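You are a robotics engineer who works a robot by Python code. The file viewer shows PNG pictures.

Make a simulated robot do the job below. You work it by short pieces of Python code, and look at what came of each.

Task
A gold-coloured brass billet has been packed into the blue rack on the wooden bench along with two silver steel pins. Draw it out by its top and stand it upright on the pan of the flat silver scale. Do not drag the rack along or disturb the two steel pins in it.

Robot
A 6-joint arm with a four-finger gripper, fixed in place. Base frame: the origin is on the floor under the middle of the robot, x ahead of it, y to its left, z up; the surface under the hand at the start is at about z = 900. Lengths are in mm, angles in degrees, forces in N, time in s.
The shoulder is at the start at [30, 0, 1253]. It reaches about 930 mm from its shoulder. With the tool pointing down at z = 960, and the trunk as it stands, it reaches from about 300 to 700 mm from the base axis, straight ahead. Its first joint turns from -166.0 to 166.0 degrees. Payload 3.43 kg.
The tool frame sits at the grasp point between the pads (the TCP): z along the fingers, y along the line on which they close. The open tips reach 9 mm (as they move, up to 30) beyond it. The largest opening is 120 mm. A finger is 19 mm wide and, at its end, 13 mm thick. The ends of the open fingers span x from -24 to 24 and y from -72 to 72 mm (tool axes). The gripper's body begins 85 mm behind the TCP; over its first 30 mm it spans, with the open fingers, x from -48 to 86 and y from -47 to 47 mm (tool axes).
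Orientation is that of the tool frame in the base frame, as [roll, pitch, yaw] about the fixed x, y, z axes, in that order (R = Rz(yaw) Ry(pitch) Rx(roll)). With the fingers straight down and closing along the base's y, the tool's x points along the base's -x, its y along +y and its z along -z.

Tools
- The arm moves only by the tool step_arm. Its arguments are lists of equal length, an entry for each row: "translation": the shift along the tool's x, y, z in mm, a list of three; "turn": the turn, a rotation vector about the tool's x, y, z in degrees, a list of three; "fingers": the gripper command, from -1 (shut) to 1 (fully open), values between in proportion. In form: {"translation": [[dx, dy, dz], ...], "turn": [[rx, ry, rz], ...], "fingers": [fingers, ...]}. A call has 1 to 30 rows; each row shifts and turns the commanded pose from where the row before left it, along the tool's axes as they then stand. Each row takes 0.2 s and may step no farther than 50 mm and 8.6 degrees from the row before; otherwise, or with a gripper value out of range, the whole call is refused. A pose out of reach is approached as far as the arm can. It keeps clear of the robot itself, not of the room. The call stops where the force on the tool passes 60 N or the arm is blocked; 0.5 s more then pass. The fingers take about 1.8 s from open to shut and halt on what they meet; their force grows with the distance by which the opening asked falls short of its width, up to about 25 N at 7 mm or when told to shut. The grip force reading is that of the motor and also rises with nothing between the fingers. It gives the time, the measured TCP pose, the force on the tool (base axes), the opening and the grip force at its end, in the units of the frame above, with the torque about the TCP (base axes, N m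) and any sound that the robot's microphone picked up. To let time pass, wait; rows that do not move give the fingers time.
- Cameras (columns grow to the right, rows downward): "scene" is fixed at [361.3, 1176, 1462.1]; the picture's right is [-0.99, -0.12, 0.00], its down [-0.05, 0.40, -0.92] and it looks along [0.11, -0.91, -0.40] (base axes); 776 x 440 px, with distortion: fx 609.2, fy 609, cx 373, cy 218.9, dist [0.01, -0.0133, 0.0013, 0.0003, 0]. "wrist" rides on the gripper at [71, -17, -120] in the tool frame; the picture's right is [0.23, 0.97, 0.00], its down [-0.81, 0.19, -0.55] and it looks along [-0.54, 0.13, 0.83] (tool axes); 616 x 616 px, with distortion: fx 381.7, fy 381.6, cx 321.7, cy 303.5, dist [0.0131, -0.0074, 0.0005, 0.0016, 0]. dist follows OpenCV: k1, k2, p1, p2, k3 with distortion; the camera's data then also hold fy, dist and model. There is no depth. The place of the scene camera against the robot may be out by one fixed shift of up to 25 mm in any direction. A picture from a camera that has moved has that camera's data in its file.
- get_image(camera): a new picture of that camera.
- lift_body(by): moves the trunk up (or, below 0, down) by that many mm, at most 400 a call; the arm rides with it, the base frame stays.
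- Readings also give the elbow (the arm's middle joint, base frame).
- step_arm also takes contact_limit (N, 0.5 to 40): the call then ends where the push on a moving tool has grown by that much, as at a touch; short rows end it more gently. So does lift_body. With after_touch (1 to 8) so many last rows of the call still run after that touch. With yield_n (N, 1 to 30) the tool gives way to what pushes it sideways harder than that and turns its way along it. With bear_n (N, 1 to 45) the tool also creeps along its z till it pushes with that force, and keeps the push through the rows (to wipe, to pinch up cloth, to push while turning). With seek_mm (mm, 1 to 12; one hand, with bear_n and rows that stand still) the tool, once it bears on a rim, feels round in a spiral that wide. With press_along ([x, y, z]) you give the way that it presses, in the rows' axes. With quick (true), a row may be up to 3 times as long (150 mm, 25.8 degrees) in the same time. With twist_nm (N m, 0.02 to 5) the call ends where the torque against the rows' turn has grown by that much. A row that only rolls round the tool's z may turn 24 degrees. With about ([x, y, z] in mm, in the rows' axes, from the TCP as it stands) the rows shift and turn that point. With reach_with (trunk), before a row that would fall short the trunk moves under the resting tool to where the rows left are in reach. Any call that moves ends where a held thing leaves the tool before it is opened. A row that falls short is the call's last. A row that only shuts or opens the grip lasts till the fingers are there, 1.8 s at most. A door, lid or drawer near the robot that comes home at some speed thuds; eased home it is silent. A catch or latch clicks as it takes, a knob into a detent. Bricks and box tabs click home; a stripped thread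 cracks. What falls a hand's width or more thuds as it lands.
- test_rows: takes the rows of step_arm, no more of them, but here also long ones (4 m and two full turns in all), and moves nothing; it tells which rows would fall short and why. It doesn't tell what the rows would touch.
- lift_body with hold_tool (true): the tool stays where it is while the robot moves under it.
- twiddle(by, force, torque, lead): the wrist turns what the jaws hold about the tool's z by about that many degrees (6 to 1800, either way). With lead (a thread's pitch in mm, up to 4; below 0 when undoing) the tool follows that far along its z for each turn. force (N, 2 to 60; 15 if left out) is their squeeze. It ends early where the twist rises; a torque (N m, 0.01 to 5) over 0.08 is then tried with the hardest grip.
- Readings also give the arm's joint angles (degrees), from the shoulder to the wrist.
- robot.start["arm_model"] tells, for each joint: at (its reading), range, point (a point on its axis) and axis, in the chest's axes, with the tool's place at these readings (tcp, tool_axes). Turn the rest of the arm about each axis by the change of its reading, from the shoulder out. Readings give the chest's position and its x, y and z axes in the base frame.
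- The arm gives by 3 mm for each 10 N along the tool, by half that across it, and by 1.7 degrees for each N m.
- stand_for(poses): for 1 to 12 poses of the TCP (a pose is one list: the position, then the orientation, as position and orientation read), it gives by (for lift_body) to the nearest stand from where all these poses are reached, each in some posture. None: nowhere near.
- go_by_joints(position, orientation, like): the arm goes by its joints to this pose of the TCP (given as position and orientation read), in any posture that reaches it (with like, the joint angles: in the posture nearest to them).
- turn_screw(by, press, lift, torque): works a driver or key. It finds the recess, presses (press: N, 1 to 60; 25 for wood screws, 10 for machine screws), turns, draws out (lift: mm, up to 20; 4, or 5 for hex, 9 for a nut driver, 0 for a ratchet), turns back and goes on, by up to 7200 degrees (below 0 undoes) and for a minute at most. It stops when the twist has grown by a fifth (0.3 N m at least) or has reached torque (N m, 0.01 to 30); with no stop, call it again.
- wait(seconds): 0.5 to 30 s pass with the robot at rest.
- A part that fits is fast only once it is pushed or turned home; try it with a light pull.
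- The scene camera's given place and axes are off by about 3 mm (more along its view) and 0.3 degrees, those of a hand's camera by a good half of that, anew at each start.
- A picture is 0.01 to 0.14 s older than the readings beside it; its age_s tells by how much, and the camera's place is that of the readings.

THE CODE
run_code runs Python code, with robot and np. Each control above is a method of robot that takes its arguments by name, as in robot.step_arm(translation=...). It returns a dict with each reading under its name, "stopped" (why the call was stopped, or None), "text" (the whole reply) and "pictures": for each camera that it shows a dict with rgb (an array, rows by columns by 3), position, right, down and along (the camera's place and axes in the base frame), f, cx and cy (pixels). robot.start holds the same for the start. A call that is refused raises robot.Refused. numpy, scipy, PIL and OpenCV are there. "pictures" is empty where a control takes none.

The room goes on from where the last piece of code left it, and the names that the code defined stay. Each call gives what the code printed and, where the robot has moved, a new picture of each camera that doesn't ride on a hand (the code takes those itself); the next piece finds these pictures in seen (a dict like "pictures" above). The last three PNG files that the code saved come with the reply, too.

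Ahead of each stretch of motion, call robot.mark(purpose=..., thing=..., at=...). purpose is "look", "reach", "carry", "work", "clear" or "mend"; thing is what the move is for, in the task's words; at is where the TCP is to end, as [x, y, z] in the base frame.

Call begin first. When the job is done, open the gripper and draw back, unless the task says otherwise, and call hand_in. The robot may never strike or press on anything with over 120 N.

Request:
begin()

```text
The code runs in /workdir/runs/start0.
t: 0.0
position: [537.1, 146.7, 1146.2]
orientation: [180.0, 0.0, -180.0]
wrist_force: [0.2, 0.0, 1.5]
ft_torque: [-0.01, 0.01, -0.01]
grip_width: 119.5
grasp_force: 0.1
joint angles: [-16.1, 33.7, 0.0, 86.2, 0.0, 60.0, 16.2]
elbow: [247.9, 61.8, 1524.9]
trunk travel left (down, up): [-164.0, 276.0]
chest position: [-0.3, 0.8, 1251.6]
chest axes: [[1.0, 0.0, 0.0], [0.0, 1.0, 0.0], [0.0, 0.0, 1.0]]
at 0 s; pictures: scene
```

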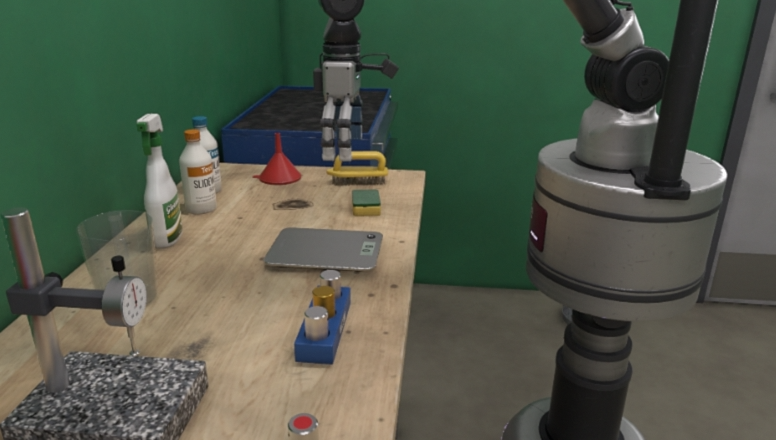

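```python
from PIL import Image
import cv2
print(robot.start.keys())
print(robot.start['arm_model'])
s=robot.get_image(camera='scene'); w=robot.get_image(camera='wrist')
S=s['pictures']['scene']; W0=w['pictures']['wrist']
for P in (S,W0): print({k:v for k,v in P.items() if k!='rgb'})
Image.fromarray(S['rgb']).crop((250,200,410,380)).resize((960,1080),Image.BICUBIC).save('s.png')
Image.fromarray(W0['rgb']).resize((1232,1232),Image.BICUBIC).save('w.png')
```

```text
dict_keys(['stopped', 'text', 't', 'position', 'orientation', 'wrist_force', 'ft_torque', 'grip_width', 'grasp_force', 'joint angles', 'elbow', 'trunk travel left (down, up)', 'chest position', 'chest axes', 'pictures', 'arm_model'])
{'at': [-16.15, 33.75, 0.0, 86.25, 0.0, 60.01, 16.15], 'range': [[-164.0, 164.0], [-84.0, 118.0], [0.0, 0.0], [2.0, 147.0], [-164.0, 164.0], [-115.0, 115.0], [-172.0, 172.0]], 'point': [[30.0, 0.0, -163.8], [30.0, 0.0, 0.0], [86.6, 16.4, 88.2], [248.3, 63.2, 273.4], [352.9, 93.5, 253.3], [537.6, 146.9, 142.3], [537.6, 146.9, 72.3]], 'axis': [[0.0, 0.0, -1.0], [-0.2781, 0.9606, 0.0], [0.0, 0.0, 0.0], [-0.2781, 0.9606, 0.0], [0.8319, 0.2409, -0.4999], [-0.2781, 0.9605, 0.0], [0.0, -0.0001, -1.0]], 'slides': [False, False, False, False, False, False, False], 'tcp': [537.5, 146.9, -105.7], 'tool_axes': [[-1.0, 0.0, 0.0], [0.0, 1.0, -0.0001], [0.0, -0.0001, -1.0]]}
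{'position': array([ 361.3, 1176. , 1462.1]), 'right': array([-0.9929, -0.119 ,  0.    ]), 'down': array([-0.0474,  0.3957, -0.9171]), 'along': array([ 0.1091, -0.9106, -0.3986]), 'f': 609.2, 'cx': 373.0, 'cy': 218.9, 'fy': 609.0, 'dist': array([ 0.01  , -0.0133,  0.0013,  0.0003,  0.    ]), 'model': 'radial', 'age_s': 0.029}
{'position': array([ 466.3,  129.5, 1267.9]), 'right': array([-0.2307,  0.9731,  0.0019]), 'down': array([0.8117, 0.1914, 0.552 ]), 'along': array([ 0.5367,  0.1288, -0.8339]), 'f': 381.7, 'cx': 321.7, 'cy': 303.5, 'fy': 381.6, 'dist': array([ 0.0131, -0.0074,  0.0005,  0.0016,  0.    ]), 'model': 'radial', 'age_s': 0.024}
at 0 s; pictures: s.png, w.png
```

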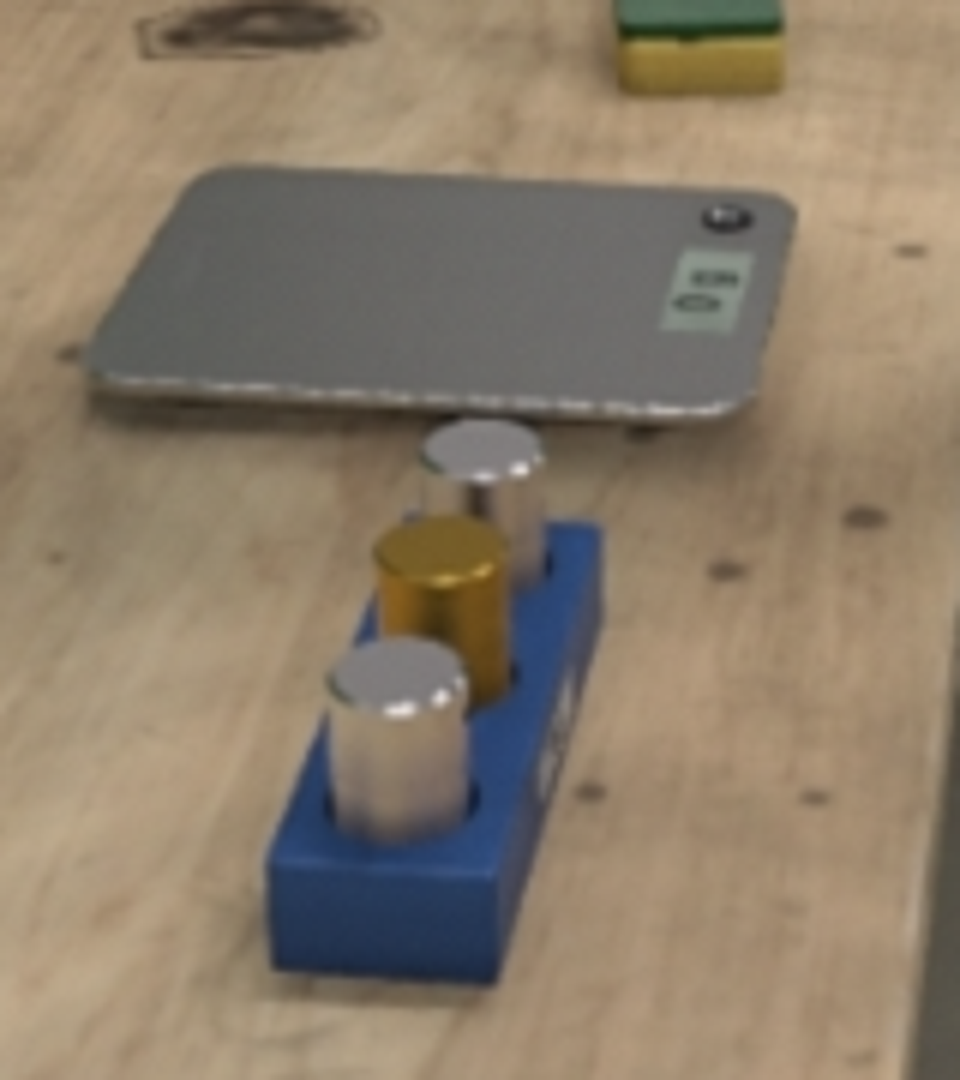

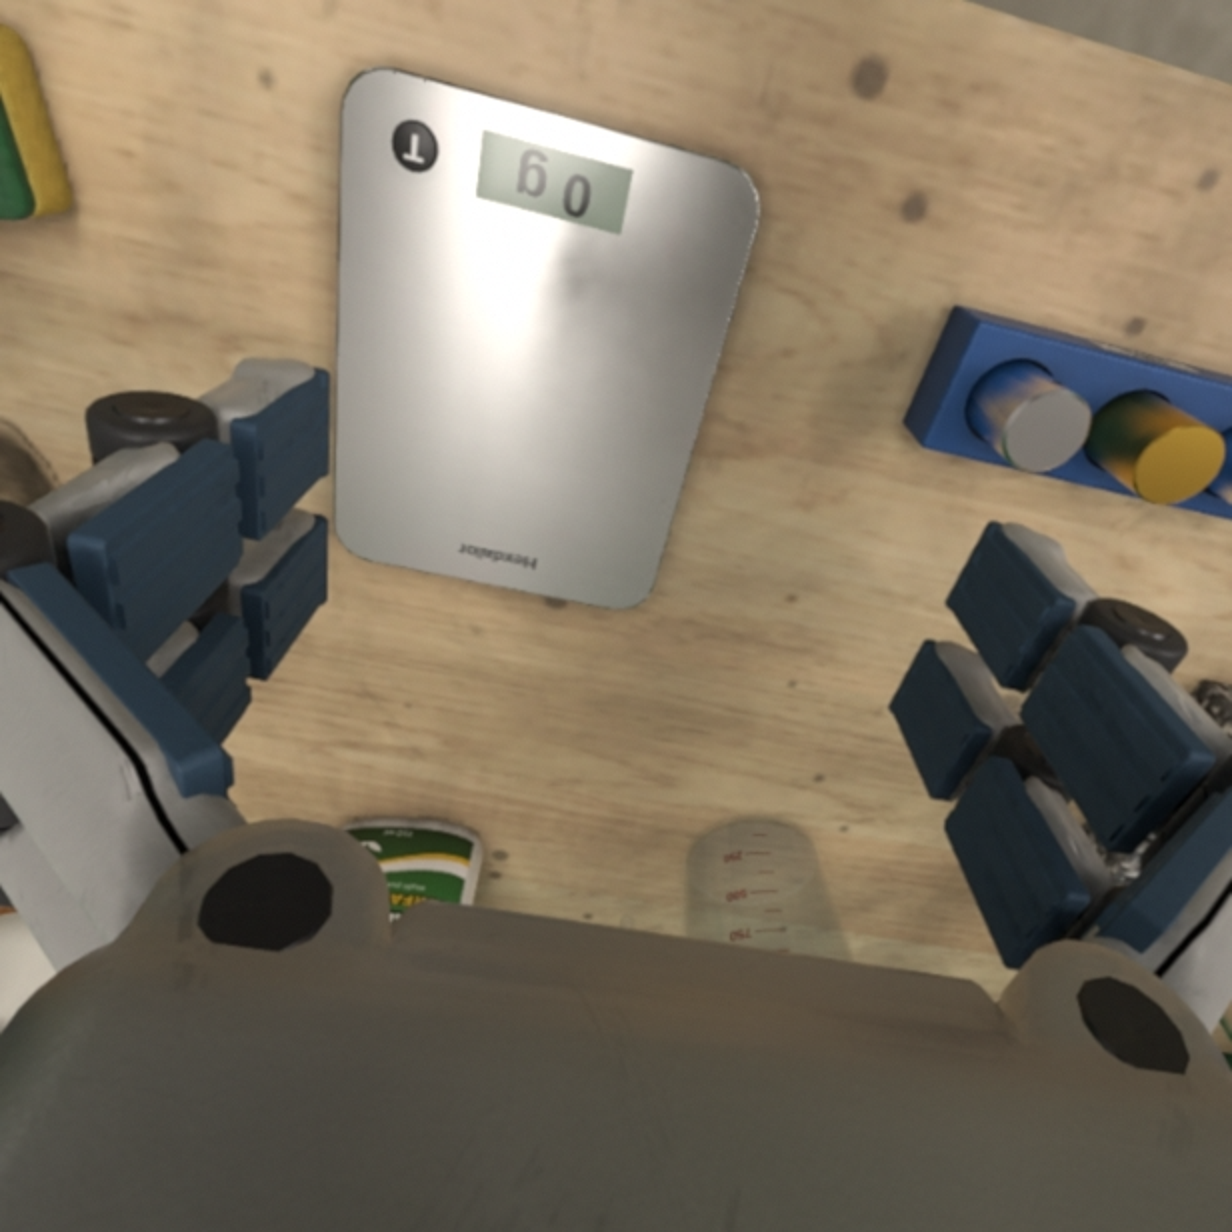

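```python
from scipy.spatial.transform import Rotation as Rot
from scipy.optimize import least_squares
def K(P): return np.array([[P['f'],0,P['cx']],[0,P['fy'],P['cy']],[0,0,1]])
def RC(P): return np.stack([P['right'],P['down'],P['along']],1)
def ray(P,uv):
    n=cv2.undistortPoints(np.array([[uv]],float),K(P),np.array(P['dist']))[0,0]
    d=RC(P)@np.array([n[0],n[1],1]); return d/np.linalg.norm(d)
def onz(P,uv,z,off=0):
    d=ray(P,uv);o=P['position']+off; return o+d*(z-o[2])/d[2]
def proj(P,X,off=0):
    X=np.atleast_2d(X).astype(float); c=(X-P['position']-off)@RC(P)
    return cv2.projectPoints(c,np.zeros(3),np.zeros(3),K(P),np.array(P['dist']))[0][:,0]
def tri(obs):
    A=np.zeros((3,3));b=np.zeros(3);L=[]
    for P,uv in obs:
        d=ray(P,uv);M=np.eye(3)-np.outer(d,d);A+=M;b+=M@P['position'];L.append((M,P['position']))
    X=np.linalg.solve(A,b);return X.round(1),[round(np.linalg.norm(M@(X-o)),1) for M,o in L]
sc=lambda u,v:(250+(u+.5)/6-.5,200+(v+.5)/6-.5)
wc=lambda u,v:((u+.5)/2-.5,(v+.5)/2-.5)
C={'brass':(sc(442,548),wc(1180,464)),'pin1':(sc(484,448),wc(1047,430)),'T':(sc(727,216),wc(415,146)),
'k1':(sc(864,518),wc(870,77)),'k2':(sc(726,571),wc(914,207)),'k3':(sc(590,792),wc(1135,326)),'k4':(sc(815,797),wc(1208,180)),'k5':(sc(910,250),wc(266,77)),
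'd1':(sc(686,248),wc(477,197)),'d2':(sc(755,251),wc(484,130)),'d3':(sc(735,333),wc(633,170)),'d4':(sc(660,330),wc(621,234)),'rack':(sc(600,524),wc(978,318))}
for k,(a,b) in C.items(): print(k,tri([(S,a),(W0,b)]), onz(W0,b,900).round(1),onz(S,a,900).round(1))
Image.fromarray(S['rgb']).crop((290,30,420,180)).resize((910,1050),Image.BICUBIC).save('s.png')
print(proj(S,[[537.1+x,146.7+y,1146.2-9] for x in(-24,24) for y in (-72,-60,60,72)]))
```

```text
brass (array([535.7, 365.9, 981.1]), [np.float64(0.7), np.float64(0.7)]) [554.4 432.6 900. ] [565.9 229.  900. ]
pin1 (array([535.4, 308.4, 979.3]), [np.float64(0.7), np.float64(0.7)]) [553.5 357.4 900. ] [564.8 165.5 900. ]
T (array([500.4,  49.3, 931.2]), [np.float64(0.6), np.float64(0.6)]) [502.9  41.8 900. ] [509.2 -17.  900. ]
k1 (array([439.1, 212.7, 909.8]), [np.float64(0.0), np.float64(0.0)]) [438.3 214.9 900. ] [440.5 195.7 900. ]
k2 (array([476.6, 248.1, 909.4]), [np.float64(0.2), np.float64(0.2)]) [476.6 251.1 900. ] [478.8 232.3 900. ]
k3 (array([498.5, 365.3, 908.9]), [np.float64(0.3), np.float64(0.3)]) [498.9 371.1 900. ] [501.  352.2 900. ]
k4 (array([439.5, 360.8, 909.1]), [np.float64(0.4), np.float64(0.4)]) [439.3 366.7 900. ] [440.3 347.4 900. ]
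k5 (array([468.3, -22.1, 888.6]), [np.float64(25.5), np.float64(25.5)]) [492.9 -17.1 900. ] [441.    3.5 900. ]
d1 (array([511.7,  73.7, 930.1]), [np.float64(0.2), np.float64(0.2)]) [515.6  68.7 900. ] [520.4  11.4 900. ]
d2 (array([488.6,  73.8, 930.3]), [np.float64(0.2), np.float64(0.2)]) [490.8  68.8 900. ] [495.7  10.9 900. ]
d3 (array([488.5, 131. , 928.3]), [np.float64(0.2), np.float64(0.2)]) [490.6 131.1 900. ] [495.   75.7 900. ]
d4 (array([512.1, 131.3, 928. ]), [np.float64(0.5), np.float64(0.5)]) [515.4 131.4 900. ] [520.6  76.5 900. ]
rack (array([507.9, 280.1, 941.3]), [np.float64(0.9), np.float64(0.9)]) [512.1 299.  900. ] [520.6 209.  900. ]
[[362.57630247 142.05948229]
 [361.71173612 143.86163744]
 [352.05583032 163.98939096]
 [350.9761809  166.23996351]
 [337.47237604 141.21025673]
 [336.37178542 142.99605185]
 [324.08574112 162.93084997]
 [322.71267939 165.15868479]]
at 0 s; pictures: s.png
```

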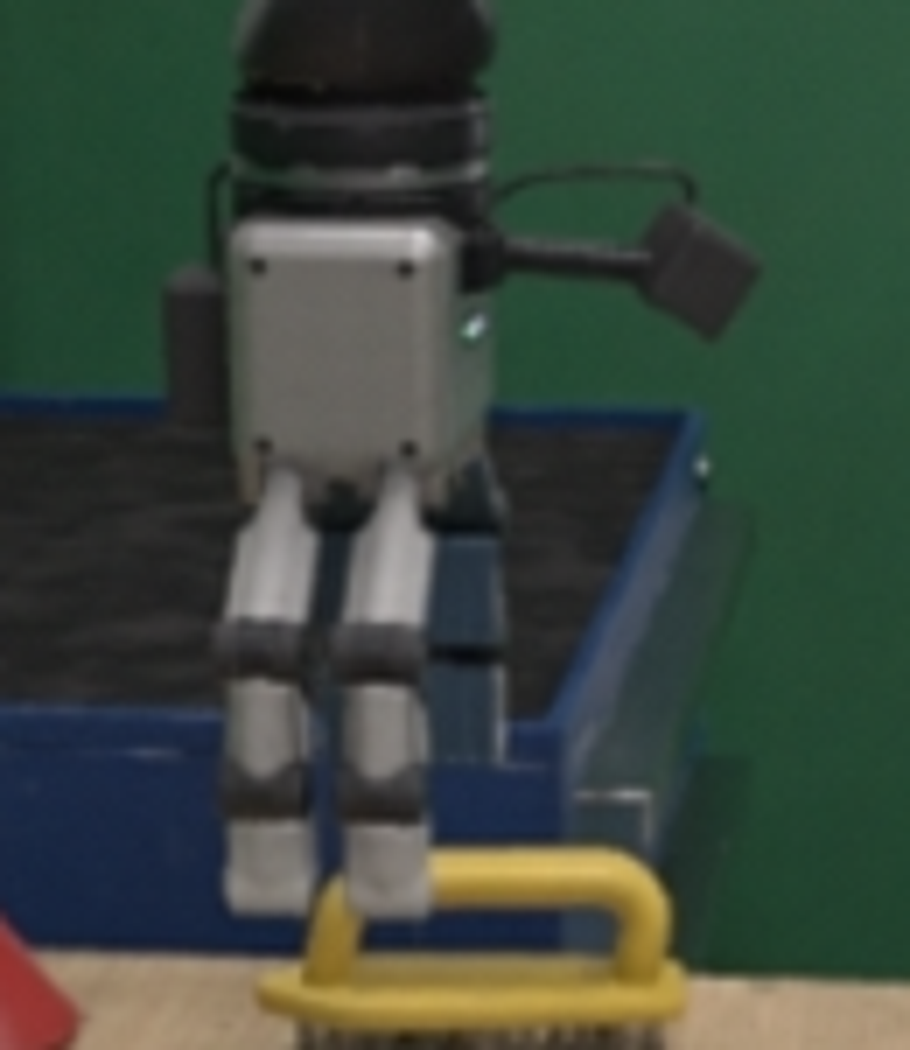

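```python
S2=dict(S);S2['position']=S['position']+np.array([0,0,-9.5])
for k,(a,b) in C.items(): print(k,tri([(S2,a),(W0,b)]))
print('pin2',onz(S2,sc(398,674),972))
print('brass w',onz(S2,sc(375,550),972),onz(S2,sc(510,550),972))
print('rack corners',[onz(S2,sc(*p),932).round(1) for p in[(268,860),(500,873),(603,524)]],[onz(S2,sc(*p),900).round(1) for p in[(274,968),(498,982)]])
print('scale',[onz(W0,wc(*p),921).round(1) for p in[(343,58),(768,172),(335,555),(645,615)]])
def pose(r): return np.array(r['position'],float),Rot.from_euler('xyz',r['orientation'],degrees=True)
def rows(p0,R0,ps,Rs,fs):
    T=[];U=[];p=p0;R=R0
    for q,Q in zip(ps,Rs):
        T.append(R.inv().apply(q-p).tolist());U.append((R.inv()*Q).as_rotvec(degrees=True).tolist());p=q;R=Q
    return dict(translation=T,turn=U,fingers=[float(f) for f in fs])
def ease(n):
    t=np.arange(1,n+1)/n; return 3*t**2-2*t**3
def line(p0,R0,p1,R1,f0,f1,n):
    e=ease(n);rv=(R0.inv()*R1).as_rotvec()
    return rows(p0,R0,[p0+(np.array(p1)-p0)*a for a in e],[R0*Rot.from_rotvec(rv*a) for a in e],[f0+(f1-f0)*a for a in e])
p0,R0=pose(robot.start)
Rg=Rot.from_euler('xyz',[180,0,-90],degrees=True);print(Rg.as_matrix().round(2))
A=line(p0,R0,[538,373,1035],Rg,1,0.0,17)
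print(robot.test_rows(**A)['text'])
print(robot.stand_for(poses=[[538,373,1035,180,0,-90],[538,373,960,180,0,-90],[538,373,1080,180,0,-90],[590,100,985,180,0,-90]])['text'])
```

```text
brass (array([535.9, 370.8, 974.8]), [np.float64(0.6), np.float64(0.6)])
pin1 (array([535.7, 312.5, 972.4]), [np.float64(0.6), np.float64(0.6)])
T (array([501.1,  46.7, 920.5]), [np.float64(0.2), np.float64(0.2)])
k1 (array([438.7, 214.6, 901.4]), [np.float64(0.3), np.float64(0.3)])
k2 (array([476.5, 250.7, 901.5]), [np.float64(0.1), np.float64(0.1)])
k3 (array([498.4, 369.5, 902.3]), [np.float64(0.3), np.float64(0.3)])
k4 (array([439. , 365. , 902.5]), [np.float64(0.4), np.float64(0.4)])
k5 (array([468.8, -26.8, 876.9]), [np.float64(25.7), np.float64(25.7)])
d1 (array([512.5,  72. , 919.8]), [np.float64(0.4), np.float64(0.4)])
d2 (array([489.1,  72.1, 920. ]), [np.float64(0.4), np.float64(0.4)])
d3 (array([488.8, 131. , 918.8]), [np.float64(0.5), np.float64(0.5)])
d4 (array([512.8, 131.3, 918.6]), [np.float64(0.1), np.float64(0.1)])
rack (array([508.1, 283.5, 933.8]), [np.float64(0.2), np.float64(0.2)])
pin2 [535.18747655 427.2087146  972.        ]
brass w [553.28271636 369.36979691 972.        ] [518.56623627 365.231395   972.        ]
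rack corners [array([563.9, 451.1, 932. ]), array([506.9, 449.7, 932. ]), array([508. , 280.3, 932. ])] [array([564.1, 450.8, 900. ]), array([508.2, 449.8, 900. ])]
scale [array([479. ,  19.1, 921. ]), array([477.7, 183. , 921. ]), array([694.5,  18.9, 921. ]), array([694.2, 184.8, 921. ])]
[[ 0. -1. -0.]
 [-1. -0. -0.]
 [ 0.  0. -1.]]
every row is in reach
by: 0.0
at 0 s; pictures: scene
```

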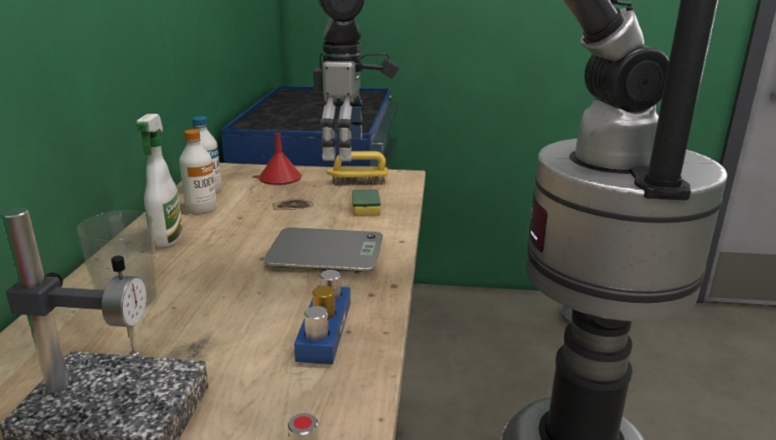

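```python
robot.mark(purpose='reach',thing='brass billet',at=[536,371,972])
A=line(p0,R0,[536,371,1030],Rg,1,0.0,17)
r=robot.step_arm(**A);print(r['text'])
W1=robot.get_image(camera='wrist')['pictures']['wrist'];S1=robot.get_image(camera='scene')['pictures']['scene']
Image.fromarray(W1['rgb']).resize((1232,1232),Image.BICUBIC).save('w.png')
Image.fromarray(S1['rgb']).crop((250,200,410,380)).resize((960,1080),Image.BICUBIC).save('s.png')
```

```text
t: 4.0
position: [537.0, 371.9, 1031.4]
orientation: [-180.0, -0.2, -90.0]
wrist_force: [0.5, -1.2, 0.1]
ft_torque: [-0.03, 0.01, 0.01]
grip_width: 59.2
grasp_force: 0.0
joint angles: [-36.3, 59.4, 0.0, 58.7, -0.1, 61.9, -53.7]
elbow: [291.2, 191.3, 1400.2]
joints allow a turn about the tool's z of: [220.0, -110.0]
trunk travel left (down, up): [-164.0, 276.0]
chest position: [-0.1, 0.9, 1251.6]
chest axes: [[1.0, 0.0, -0.0001], [0.0, 1.0, -0.0001], [0.0001, 0.0001, 1.0]]
at 4 s; pictures: scene, w.png, s.png
```

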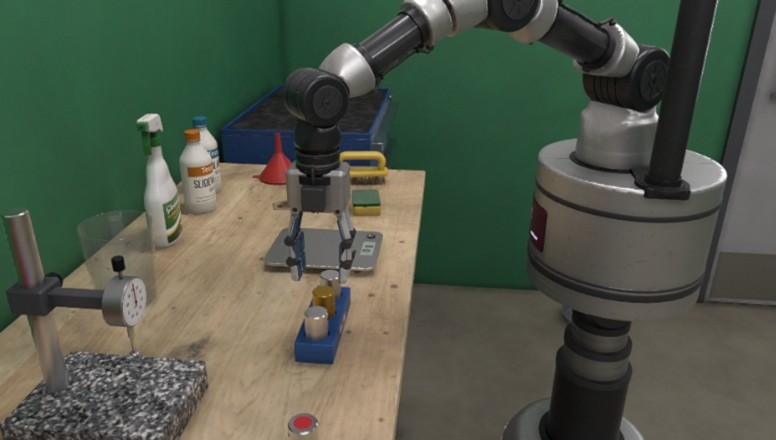

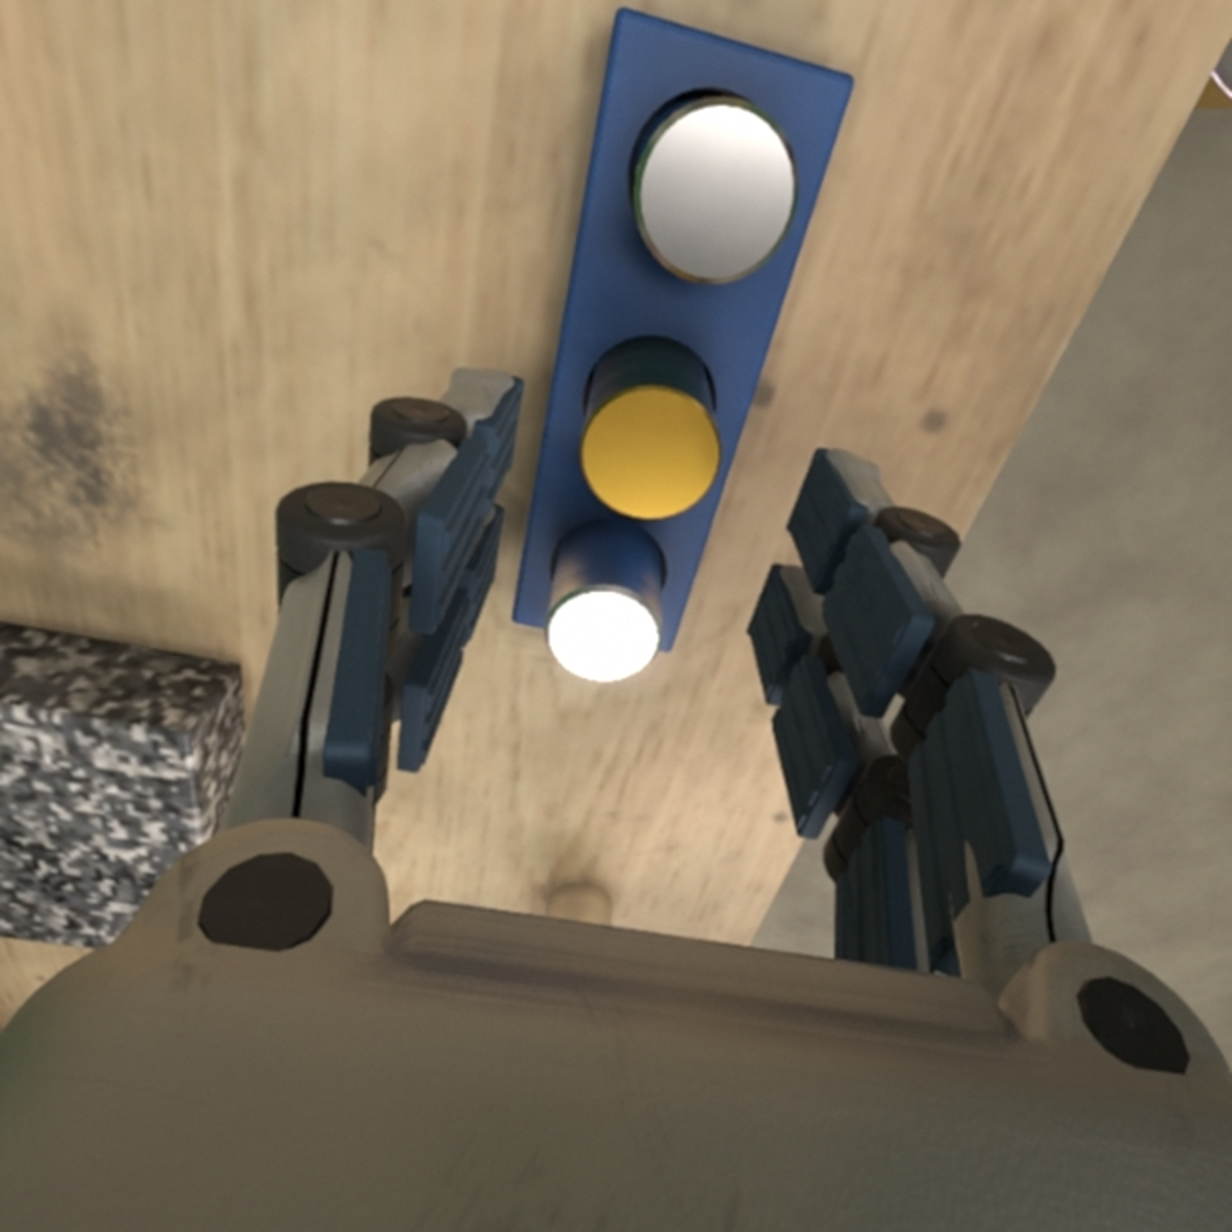

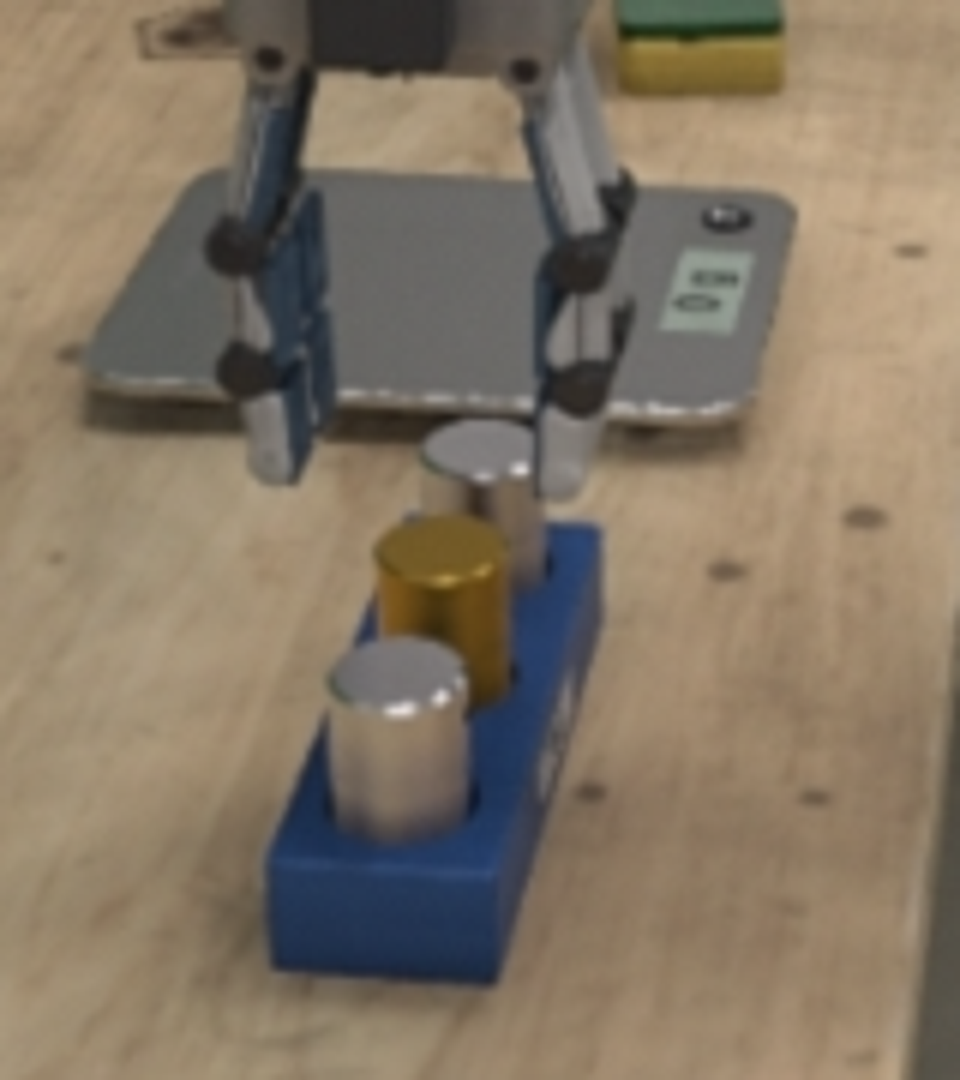

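```python
D={'brass':wc(651,455),'pin1':wc(715,193),'k3':wc(762,393),'k4':wc(934,420),'rack':wc(853,76)}
for k,v in D.items(): print(k,tri([(W0,C[k][1]),(W1,v)]),tri([(S2,C[k][0]),(W1,v)]),tri([(S2,C[k][0]),(W0,C[k][1]),(W1,v)]))
print('pin2',tri([(S2,sc(398,674)),(W1,wc(604,637))]))
hsv=cv2.cvtColor(W1['rgb'],cv2.COLOR_RGB2HSV)
m=((hsv[...,0]>15)&(hsv[...,0]<30)&(hsv[...,1]>150)&(hsv[...,2]>110)).astype(np.uint8)
c=max(cv2.findContours(m,cv2.RETR_EXTERNAL,cv2.CHAIN_APPROX_NONE)[0],key=cv2.contourArea)[:,0]
for z in (971,973,975):
    X=np.array([onz(W1,u,z)[:2] for u in c]);f=least_squares(lambda a:np.linalg.norm(X-a[:2],axis=1)-a[2],[536,371,17]);print(z,f.x,f.fun.std())
print('rack',[onz(W1,wc(*p),932).round(1) for p in[(620,7),(853,76),(513,621),(671,651)]])
# fingertips
p1,R1=pose(r)
def ony(P,uv,y):
    d=ray(P,uv);return (P['position']+d*(y-P['position'][1])/d[1]).round(1)
print('tips scene',ony(S2,sc(296,485),396),ony(S2,sc(535,497),396))
print('tips wrist',[ony(W1,wc(*p),y) for p,y in[((523,378),348),((817,449),348),((787,525),367),((773,565),377),((748,628),396),((503,507),377)]])
print([onz(W1,wc(*p),1005).round(1) for p in[(523,378),(817,449),(787,525),(773,565),(748,628),(503,507)]])
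```

```text
brass (array([535.9, 369.8, 976.5]), [np.float64(0.3), np.float64(0.3)]) (array([535.4, 370.7, 974.6]), [np.float64(0.1), np.float64(0.1)]) (array([535.8, 370.7, 974.8]), [np.float64(0.5), np.float64(0.7), np.float64(0.3)])
pin1 (array([536.1, 312.8, 972.3]), [np.float64(0.2), np.float64(0.2)]) (array([535.5, 312.8, 972.3]), [np.float64(0.4), np.float64(0.4)]) (array([535.8, 312.7, 972.4]), [np.float64(0.7), np.float64(0.5), np.float64(0.3)])
k3 (array([498.2, 369.1, 903.8]), [np.float64(0.6), np.float64(0.6)]) (array([497.7, 369.9, 902.6]), [np.float64(0.3), np.float64(0.3)]) (array([498.1, 369.7, 902.5]), [np.float64(0.1), np.float64(0.7), np.float64(0.6)])
k4 (array([439.2, 364.9, 903.4]), [np.float64(0.4), np.float64(0.4)]) (array([438.6, 365.4, 902.7]), [np.float64(0.0), np.float64(0.0)]) (array([438.9, 365.2, 902.7]), [np.float64(0.2), np.float64(0.6), np.float64(0.4)])
rack (array([507.6, 284.7, 931.9]), [np.float64(0.6), np.float64(0.6)]) (array([507.9, 285.2, 934.9]), [np.float64(0.1), np.float64(0.1)]) (array([507.9, 284.3, 933.9]), [np.float64(0.5), np.float64(0.8), np.float64(0.9)])
pin2 (array([535.1, 428.5, 972.8]), [np.float64(0.3), np.float64(0.3)])
971 [535.45146274 372.21417032  16.6906312 ] 0.22529906645934938
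973 [535.65809468 371.4228776   16.50569346] 0.2228026779113253
975 [535.86472676 370.63158486  16.32075572] 0.2203062893632985
rack [array([563.2, 285. , 932. ]), array([507.1, 285. , 932. ]), array([563.4, 458.3, 932. ]), array([506.5, 458.3, 932. ])]
tips scene [ 566.3  396.  1005.1] [ 505.9  396.  1005.8]
tips wrist [array([ 566. ,  348. , 1008.5]), array([ 508.1,  348. , 1010.3]), array([ 506.9,  367. , 1006.1]), array([ 506.7,  377. , 1006.2]), array([ 506.1,  396. , 1003.8]), array([ 566.4,  377. , 1005.4])]
[array([ 566.3,  349.1, 1005. ]), array([ 506.3,  349.8, 1005. ]), array([ 506.5,  367.5, 1005. ]), array([ 506.3,  377.6, 1005. ]), array([ 506.5,  395.2, 1005. ]), array([ 566.4,  377.2, 1005. ])]
at 4 s; pictures: none, as the robot has not moved
```

```python
r=robot.step_arm(**line(p1,R1,[536.0,370.7,973],Rg,0,-0.15,8));print(r['text'])
W2=robot.get_image(camera='wrist')['pictures']['wrist'];S1=robot.get_image(camera='scene')['pictures']['scene']
Image.fromarray(W2['rgb']).resize((1232,1232),Image.BICUBIC).save('w.png')
Image.fromarray(S1['rgb']).crop((250,200,410,380)).resize((960,1080),Image.BICUBIC).save('s.png')
def brassfit(W,z):
    hsv=cv2.cvtColor(W['rgb'],cv2.COLOR_RGB2HSV)
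    m=((hsv[...,0]>15)&(hsv[...,0]<30)&(hsv[...,1]>150)&(hsv[...,2]>90)).astype(np.uint8)
    c=max(cv2.findContours(m,cv2.RETR_EXTERNAL,cv2.CHAIN_APPROX_NONE)[0],key=cv2.contourArea)[:,0]
    X=np.array([onz(W,u,z)[:2] for u in c]);f=least_squares(lambda a:np.linalg.norm(X-a[:2],axis=1)-a[2],[*X.mean(0),17],loss='soft_l1',f_scale=.3);return f.x,f.fun.std()
print(brassfit(W2,974.6))
```

```text
t: 5.9
position: [535.4, 369.2, 971.3]
orientation: [179.9, -0.2, -90.1]
wrist_force: [0.0, -0.2, 0.1]
ft_torque: [-0.01, 0.0, 0.01]
grip_width: 51.9
grasp_force: 0.0
joint angles: [-36.2, 64.6, 0.0, 59.3, 0.0, 56.2, -53.7]
elbow: [304.6, 197.7, 1371.7]
joints allow a turn about the tool's z of: [220.0, -110.0]
trunk travel left (down, up): [-164.0, 276.0]
chest position: [-0.2, 0.9, 1251.5]
chest axes: [[1.0, 0.0, -0.0001], [0.0, 1.0, -0.0001], [0.0001, 0.0001, 1.0]]
(array([536.33063885, 368.34212875,  16.14008992]), np.float64(4.363105748673294))
at 6 s; pictures: scene, w.png, s.png
```

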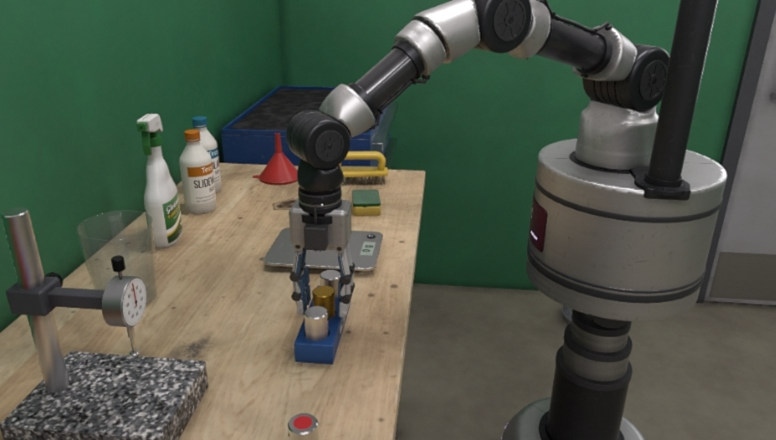

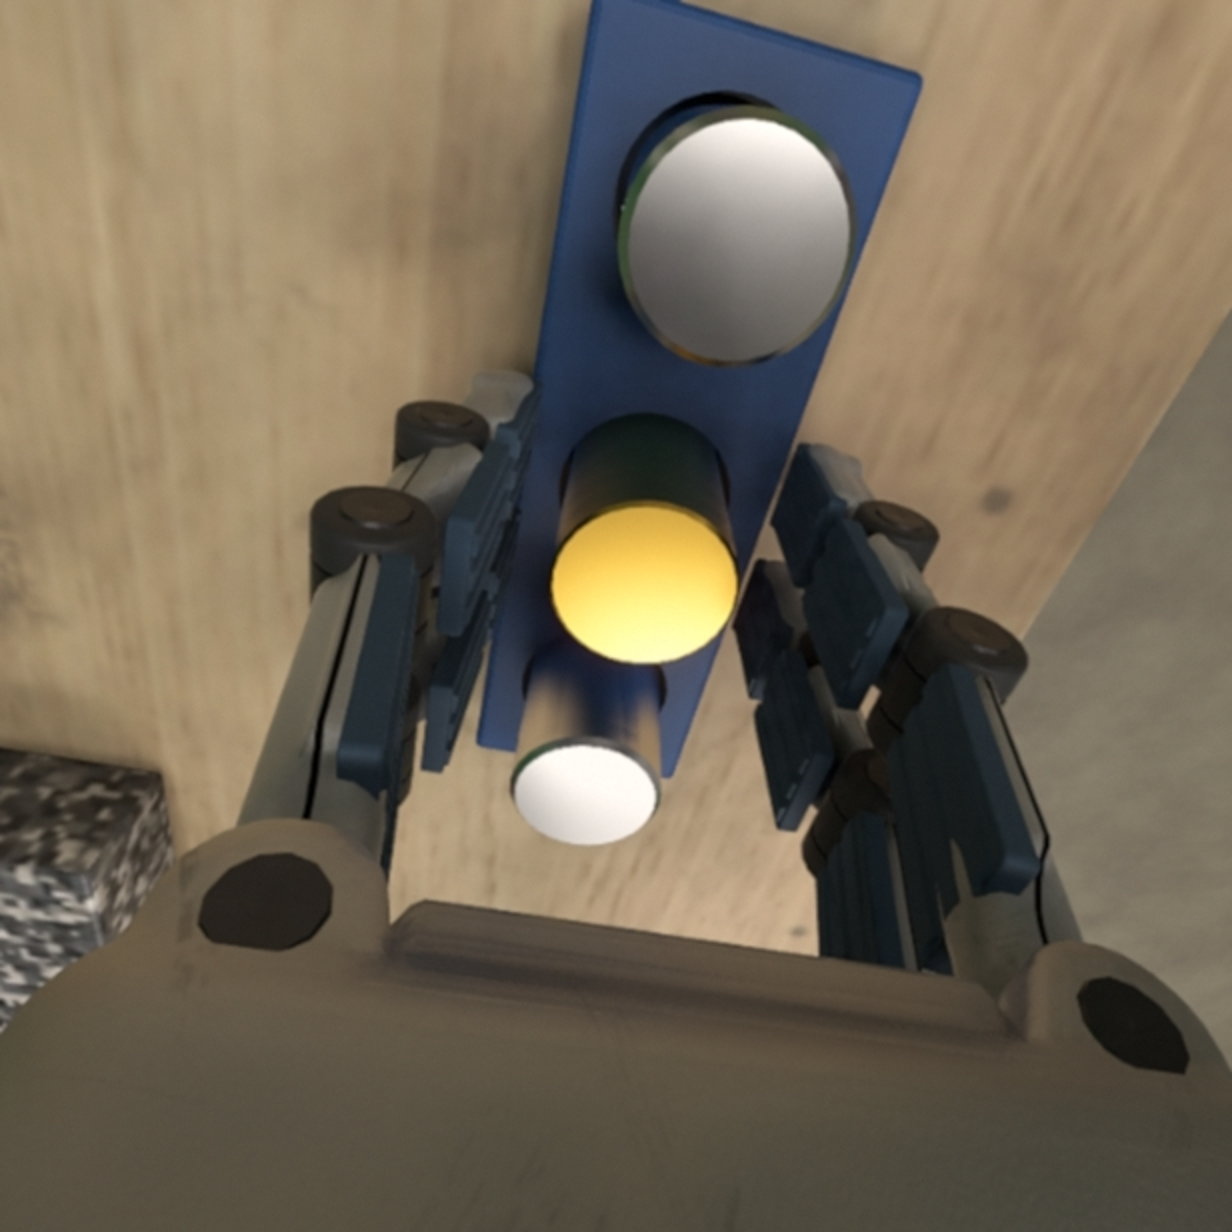

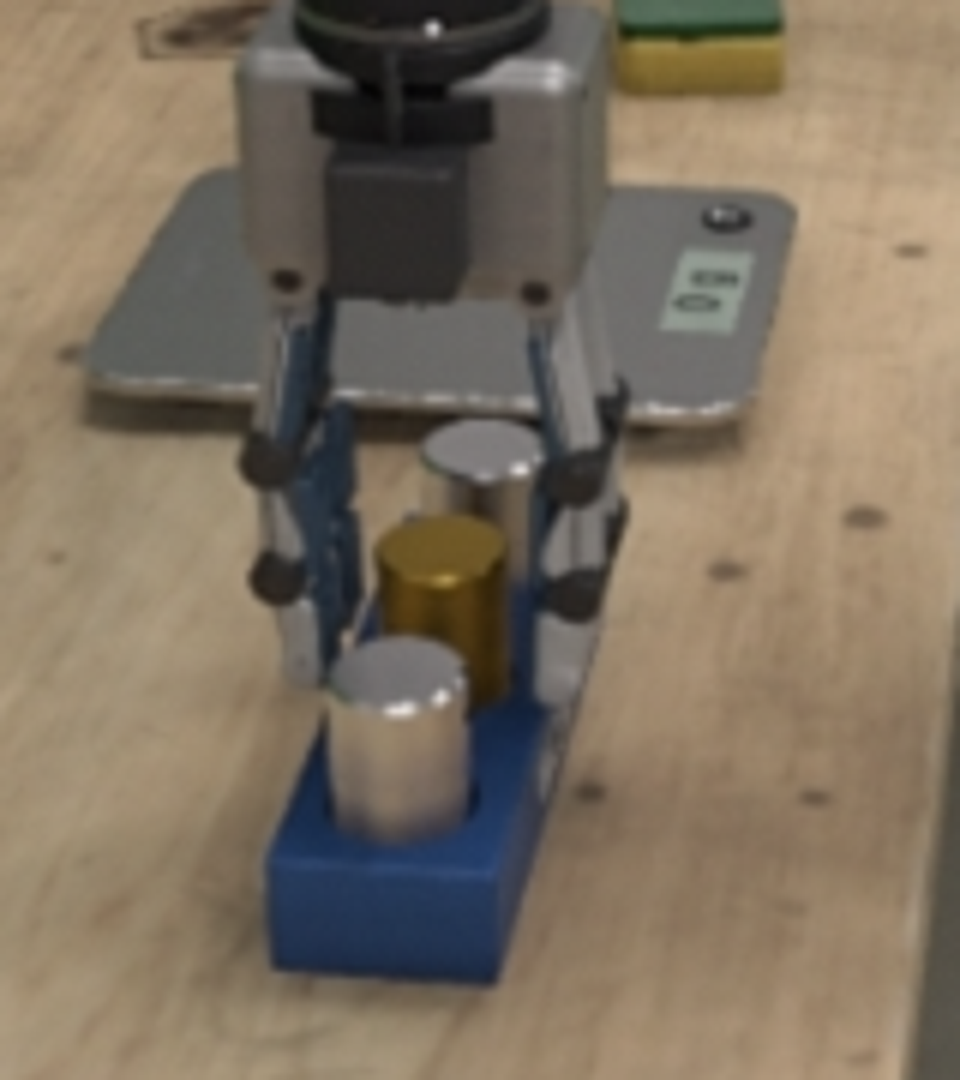

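```python
def brassfit(W,z,seed=(322,280)):
    a=W['rgb'].astype(int)
    m=((a[...,0]-a[...,2]>80)&(a[...,0]>130)).astype(np.uint8)
    n,l=cv2.connectedComponents(m);m=(l==l[seed[1],seed[0]]).astype(np.uint8)
    c=max(cv2.findContours(m,cv2.RETR_EXTERNAL,cv2.CHAIN_APPROX_NONE)[0],key=cv2.contourArea)[:,0]
    X=np.array([onz(W,u,z)[:2] for u in c]);f=least_squares(lambda a:np.linalg.norm(X-a[:2],axis=1)-a[2],[*X.mean(0),17],loss='soft_l1',f_scale=.3);return f.x,f.fun.std()
for z in (973,974,975): print(z,brassfit(W2,z),brassfit(W1,z,(325,226)))
print([onz(W2,wc(*p),944).round(1) for p in[(541,386),(801,443),(771,520),(758,560),(733,623)]])
```

```text
973 (array([536.12412311, 369.51115694,  16.38465724]), np.float64(1.7570923493104795)) (array([535.44409375, 371.85961811,  16.55969933]), np.float64(0.2048525006567469))
974 (array([536.26831886, 368.90514468,  16.2450805 ]), np.float64(1.7414656221585336)) (array([535.54856394, 371.46145407,  16.46697419]), np.float64(0.20370013657082273))
975 (array([536.41251001, 368.29914478,  16.1055101 ]), np.float64(1.7258447551227118)) (array([535.65303436, 371.06329019,  16.37424886]), np.float64(0.20254780382548082))
[array([561.9, 347. , 944. ]), array([508.9, 346.5, 944. ]), array([509.3, 364.4, 944. ]), array([508.9, 374.4, 944. ]), array([509.3, 392. , 944. ])]
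at 6 s; pictures: none, as the robot has not moved
```

```python
def brassfit(W,z,seed=(322,290),rad=49):
    a=W['rgb'].astype(int);yy,xx=np.mgrid[:616,:616]
    m=((a[...,0]>170)&(a[...,0]-a[...,2]>40)&(np.hypot(xx-seed[0],yy-seed[1])<rad)).astype(np.uint8)
    c=max(cv2.findContours(m,cv2.RETR_EXTERNAL,cv2.CHAIN_APPROX_NONE)[0],key=cv2.contourArea)[:,0]
    X=np.array([onz(W,u,z)[:2] for u in c]);f=least_squares(lambda a:np.linalg.norm(X-a[:2],axis=1)-a[2],[*X.mean(0),17],loss='soft_l1',f_scale=.3);return f.x,f.fun.std()
for z in (972,973,974,975): print(z,brassfit(W2,z))
```

```text
972 (array([535.77538175, 370.78667008,  16.69978924]), np.float64(0.14024113644831512))
973 (array([535.92048748, 370.17699901,  16.55991085]), np.float64(0.13906489891303783))
974 (array([536.06559306, 369.56732883,  16.42003258]), np.float64(0.13788870106351614))
975 (array([536.21069849, 368.95765953,  16.28015445]), np.float64(0.13671254280084558))
at 6 s; pictures: none, as the robot has not moved
```

```python
r=robot.step_arm(translation=[[-0.9,-0.5,0],[0,0,0],[0,0,0]],turn=[[0,0,0]]*3,fingers=[-0.3,-1,-1]);print(r['text'])
def look():
    global W,S1
    W=robot.get_image(camera='wrist')['pictures']['wrist'];S1=robot.get_image(camera='scene')['pictures']['scene']
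    Image.fromarray(W['rgb']).resize((1232,1232),Image.BICUBIC).save('w.png')
    Image.fromarray(S1['rgb']).crop((250,200,410,380)).resize((960,1080),Image.BICUBIC).save('s.png')
look();W3=W;rg=r;print(brassfit(W,973.5))
```

```text
t: 7.0
position: [535.4, 370.6, 972.0]
orientation: [179.9, 0.2, -90.1]
wrist_force: [0.0, 0.7, -0.3]
mean force: [-0.11, -0.63, 0.3]
ft_torque: [0.04, 0.09, -0.01]
grip_width: 33.9
grasp_force: 25.0
joint angles: [-36.1, 64.6, 0.0, 59.3, 0.3, 56.1, -53.9]
elbow: [304.6, 197.7, 1371.7]
joints allow a turn about the tool's z of: [220.0, -110.0]
trunk travel left (down, up): [-164.0, 276.0]
chest position: [-0.2, 0.8, 1251.5]
chest axes: [[1.0, 0.0, -0.0001], [0.0, 1.0, 0.0], [0.0001, 0.0, 1.0]]
(array([536.80143597, 371.22363085,  16.58092694]), np.float64(0.57503498780867))
at 7 s; pictures: scene, w.png, s.png
```

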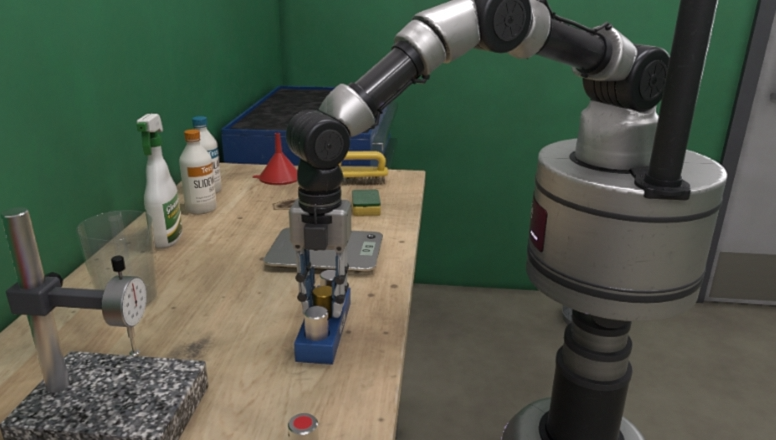

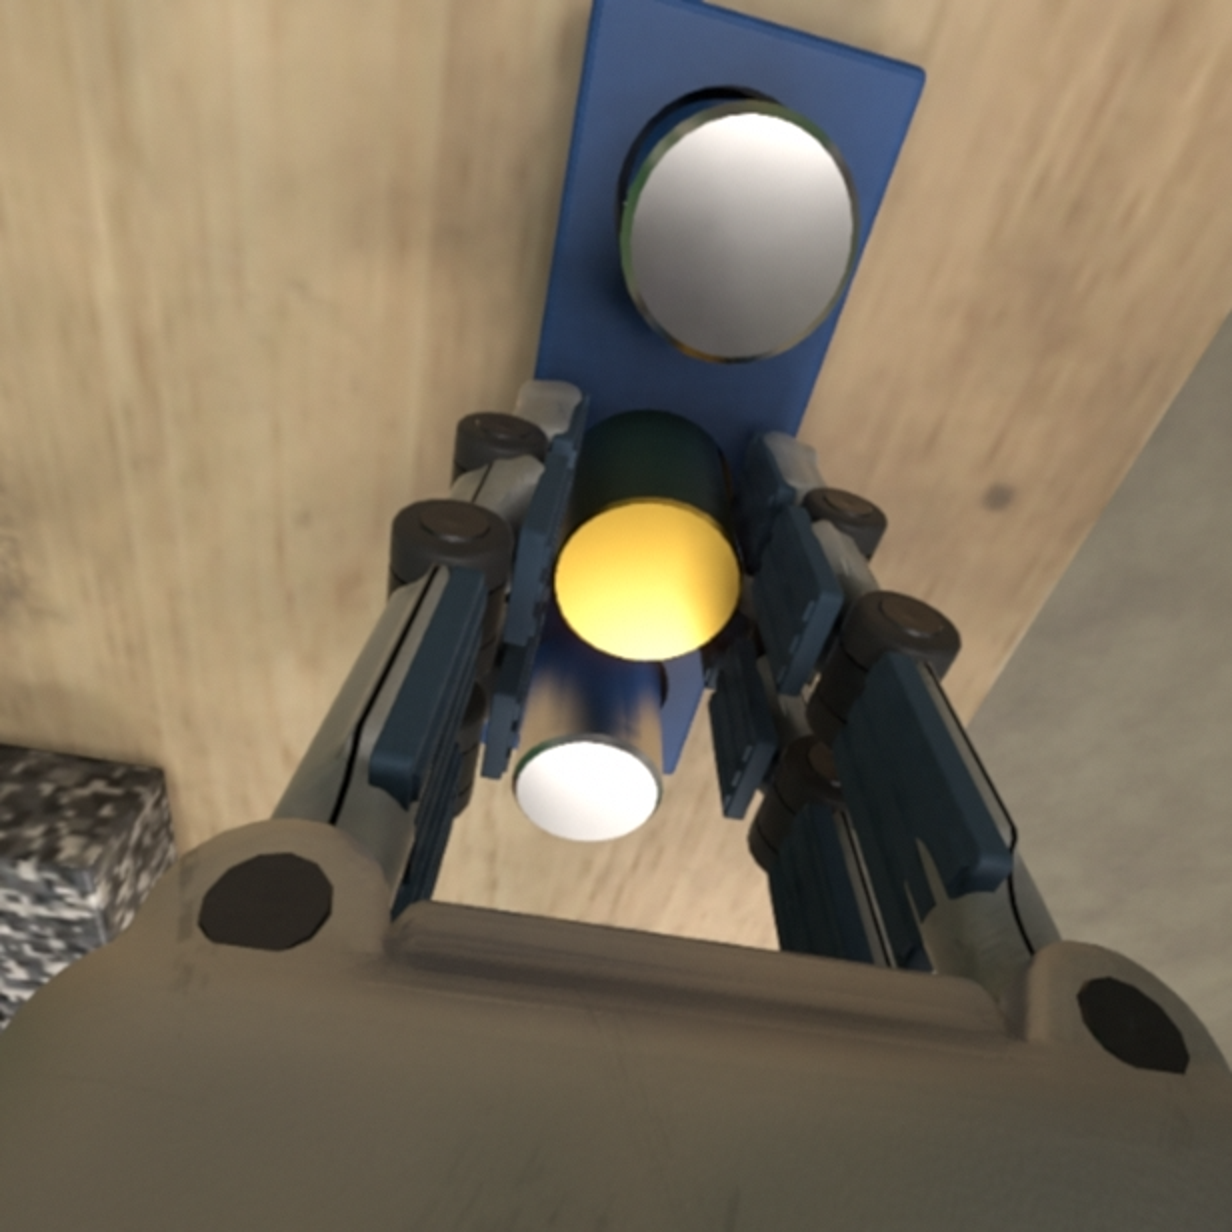

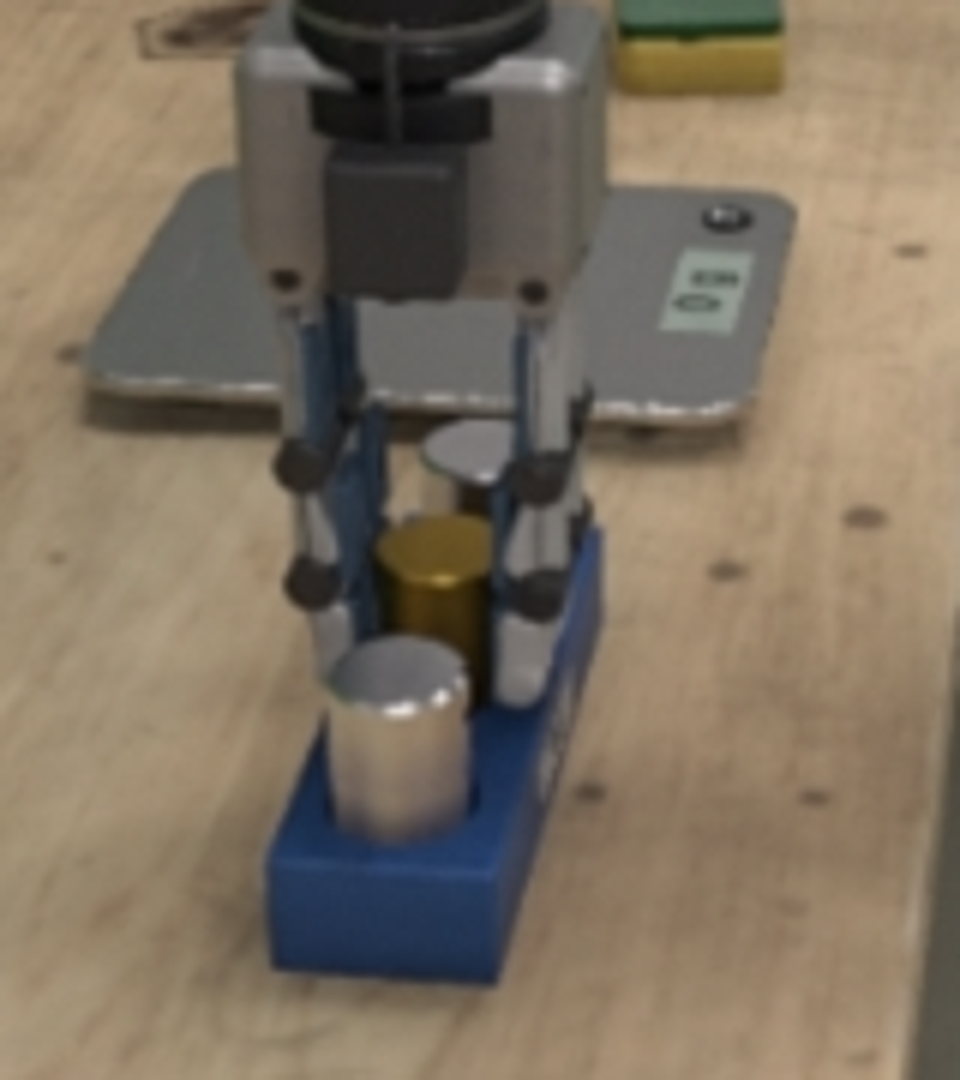

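```python
robot.mark(purpose='work',thing='brass billet',at=[535.5,370.5,1017])
dz=[2,3]+[5]*8
r=robot.step_arm(translation=[[0,0,-d] for d in dz],turn=[[0,0,0]]*len(dz),fingers=[-1]*len(dz),contact_limit=11);print(r['text'])
look();print(brassfit(W,r['position'][2]+1.5))
```

```text
t: 9.4
position: [536.8, 372.2, 1017.7]
orientation: [-180.0, 0.2, -90.1]
wrist_force: [0.2, 0.1, -5.8]
ft_torque: [-0.01, -0.01, -0.03]
grip_width: 33.9
grasp_force: 24.2
joint angles: [-36.2, 60.4, 0.0, 59.3, 0.2, 60.2, -53.8]
elbow: [291.2, 194.1, 1397.9]
joints allow a turn about the tool's z of: [220.0, -110.0]
trunk travel left (down, up): [-164.0, 276.0]
chest position: [-0.1, 1.0, 1251.6]
chest axes: [[1.0, 0.0, -0.0002], [0.0, 1.0, -0.0001], [0.0002, 0.0001, 1.0]]
(array([537.55953374, 371.94732572,  16.34324211]), np.float64(0.8763938663834316))
at 9 s; pictures: scene, w.png, s.png
```

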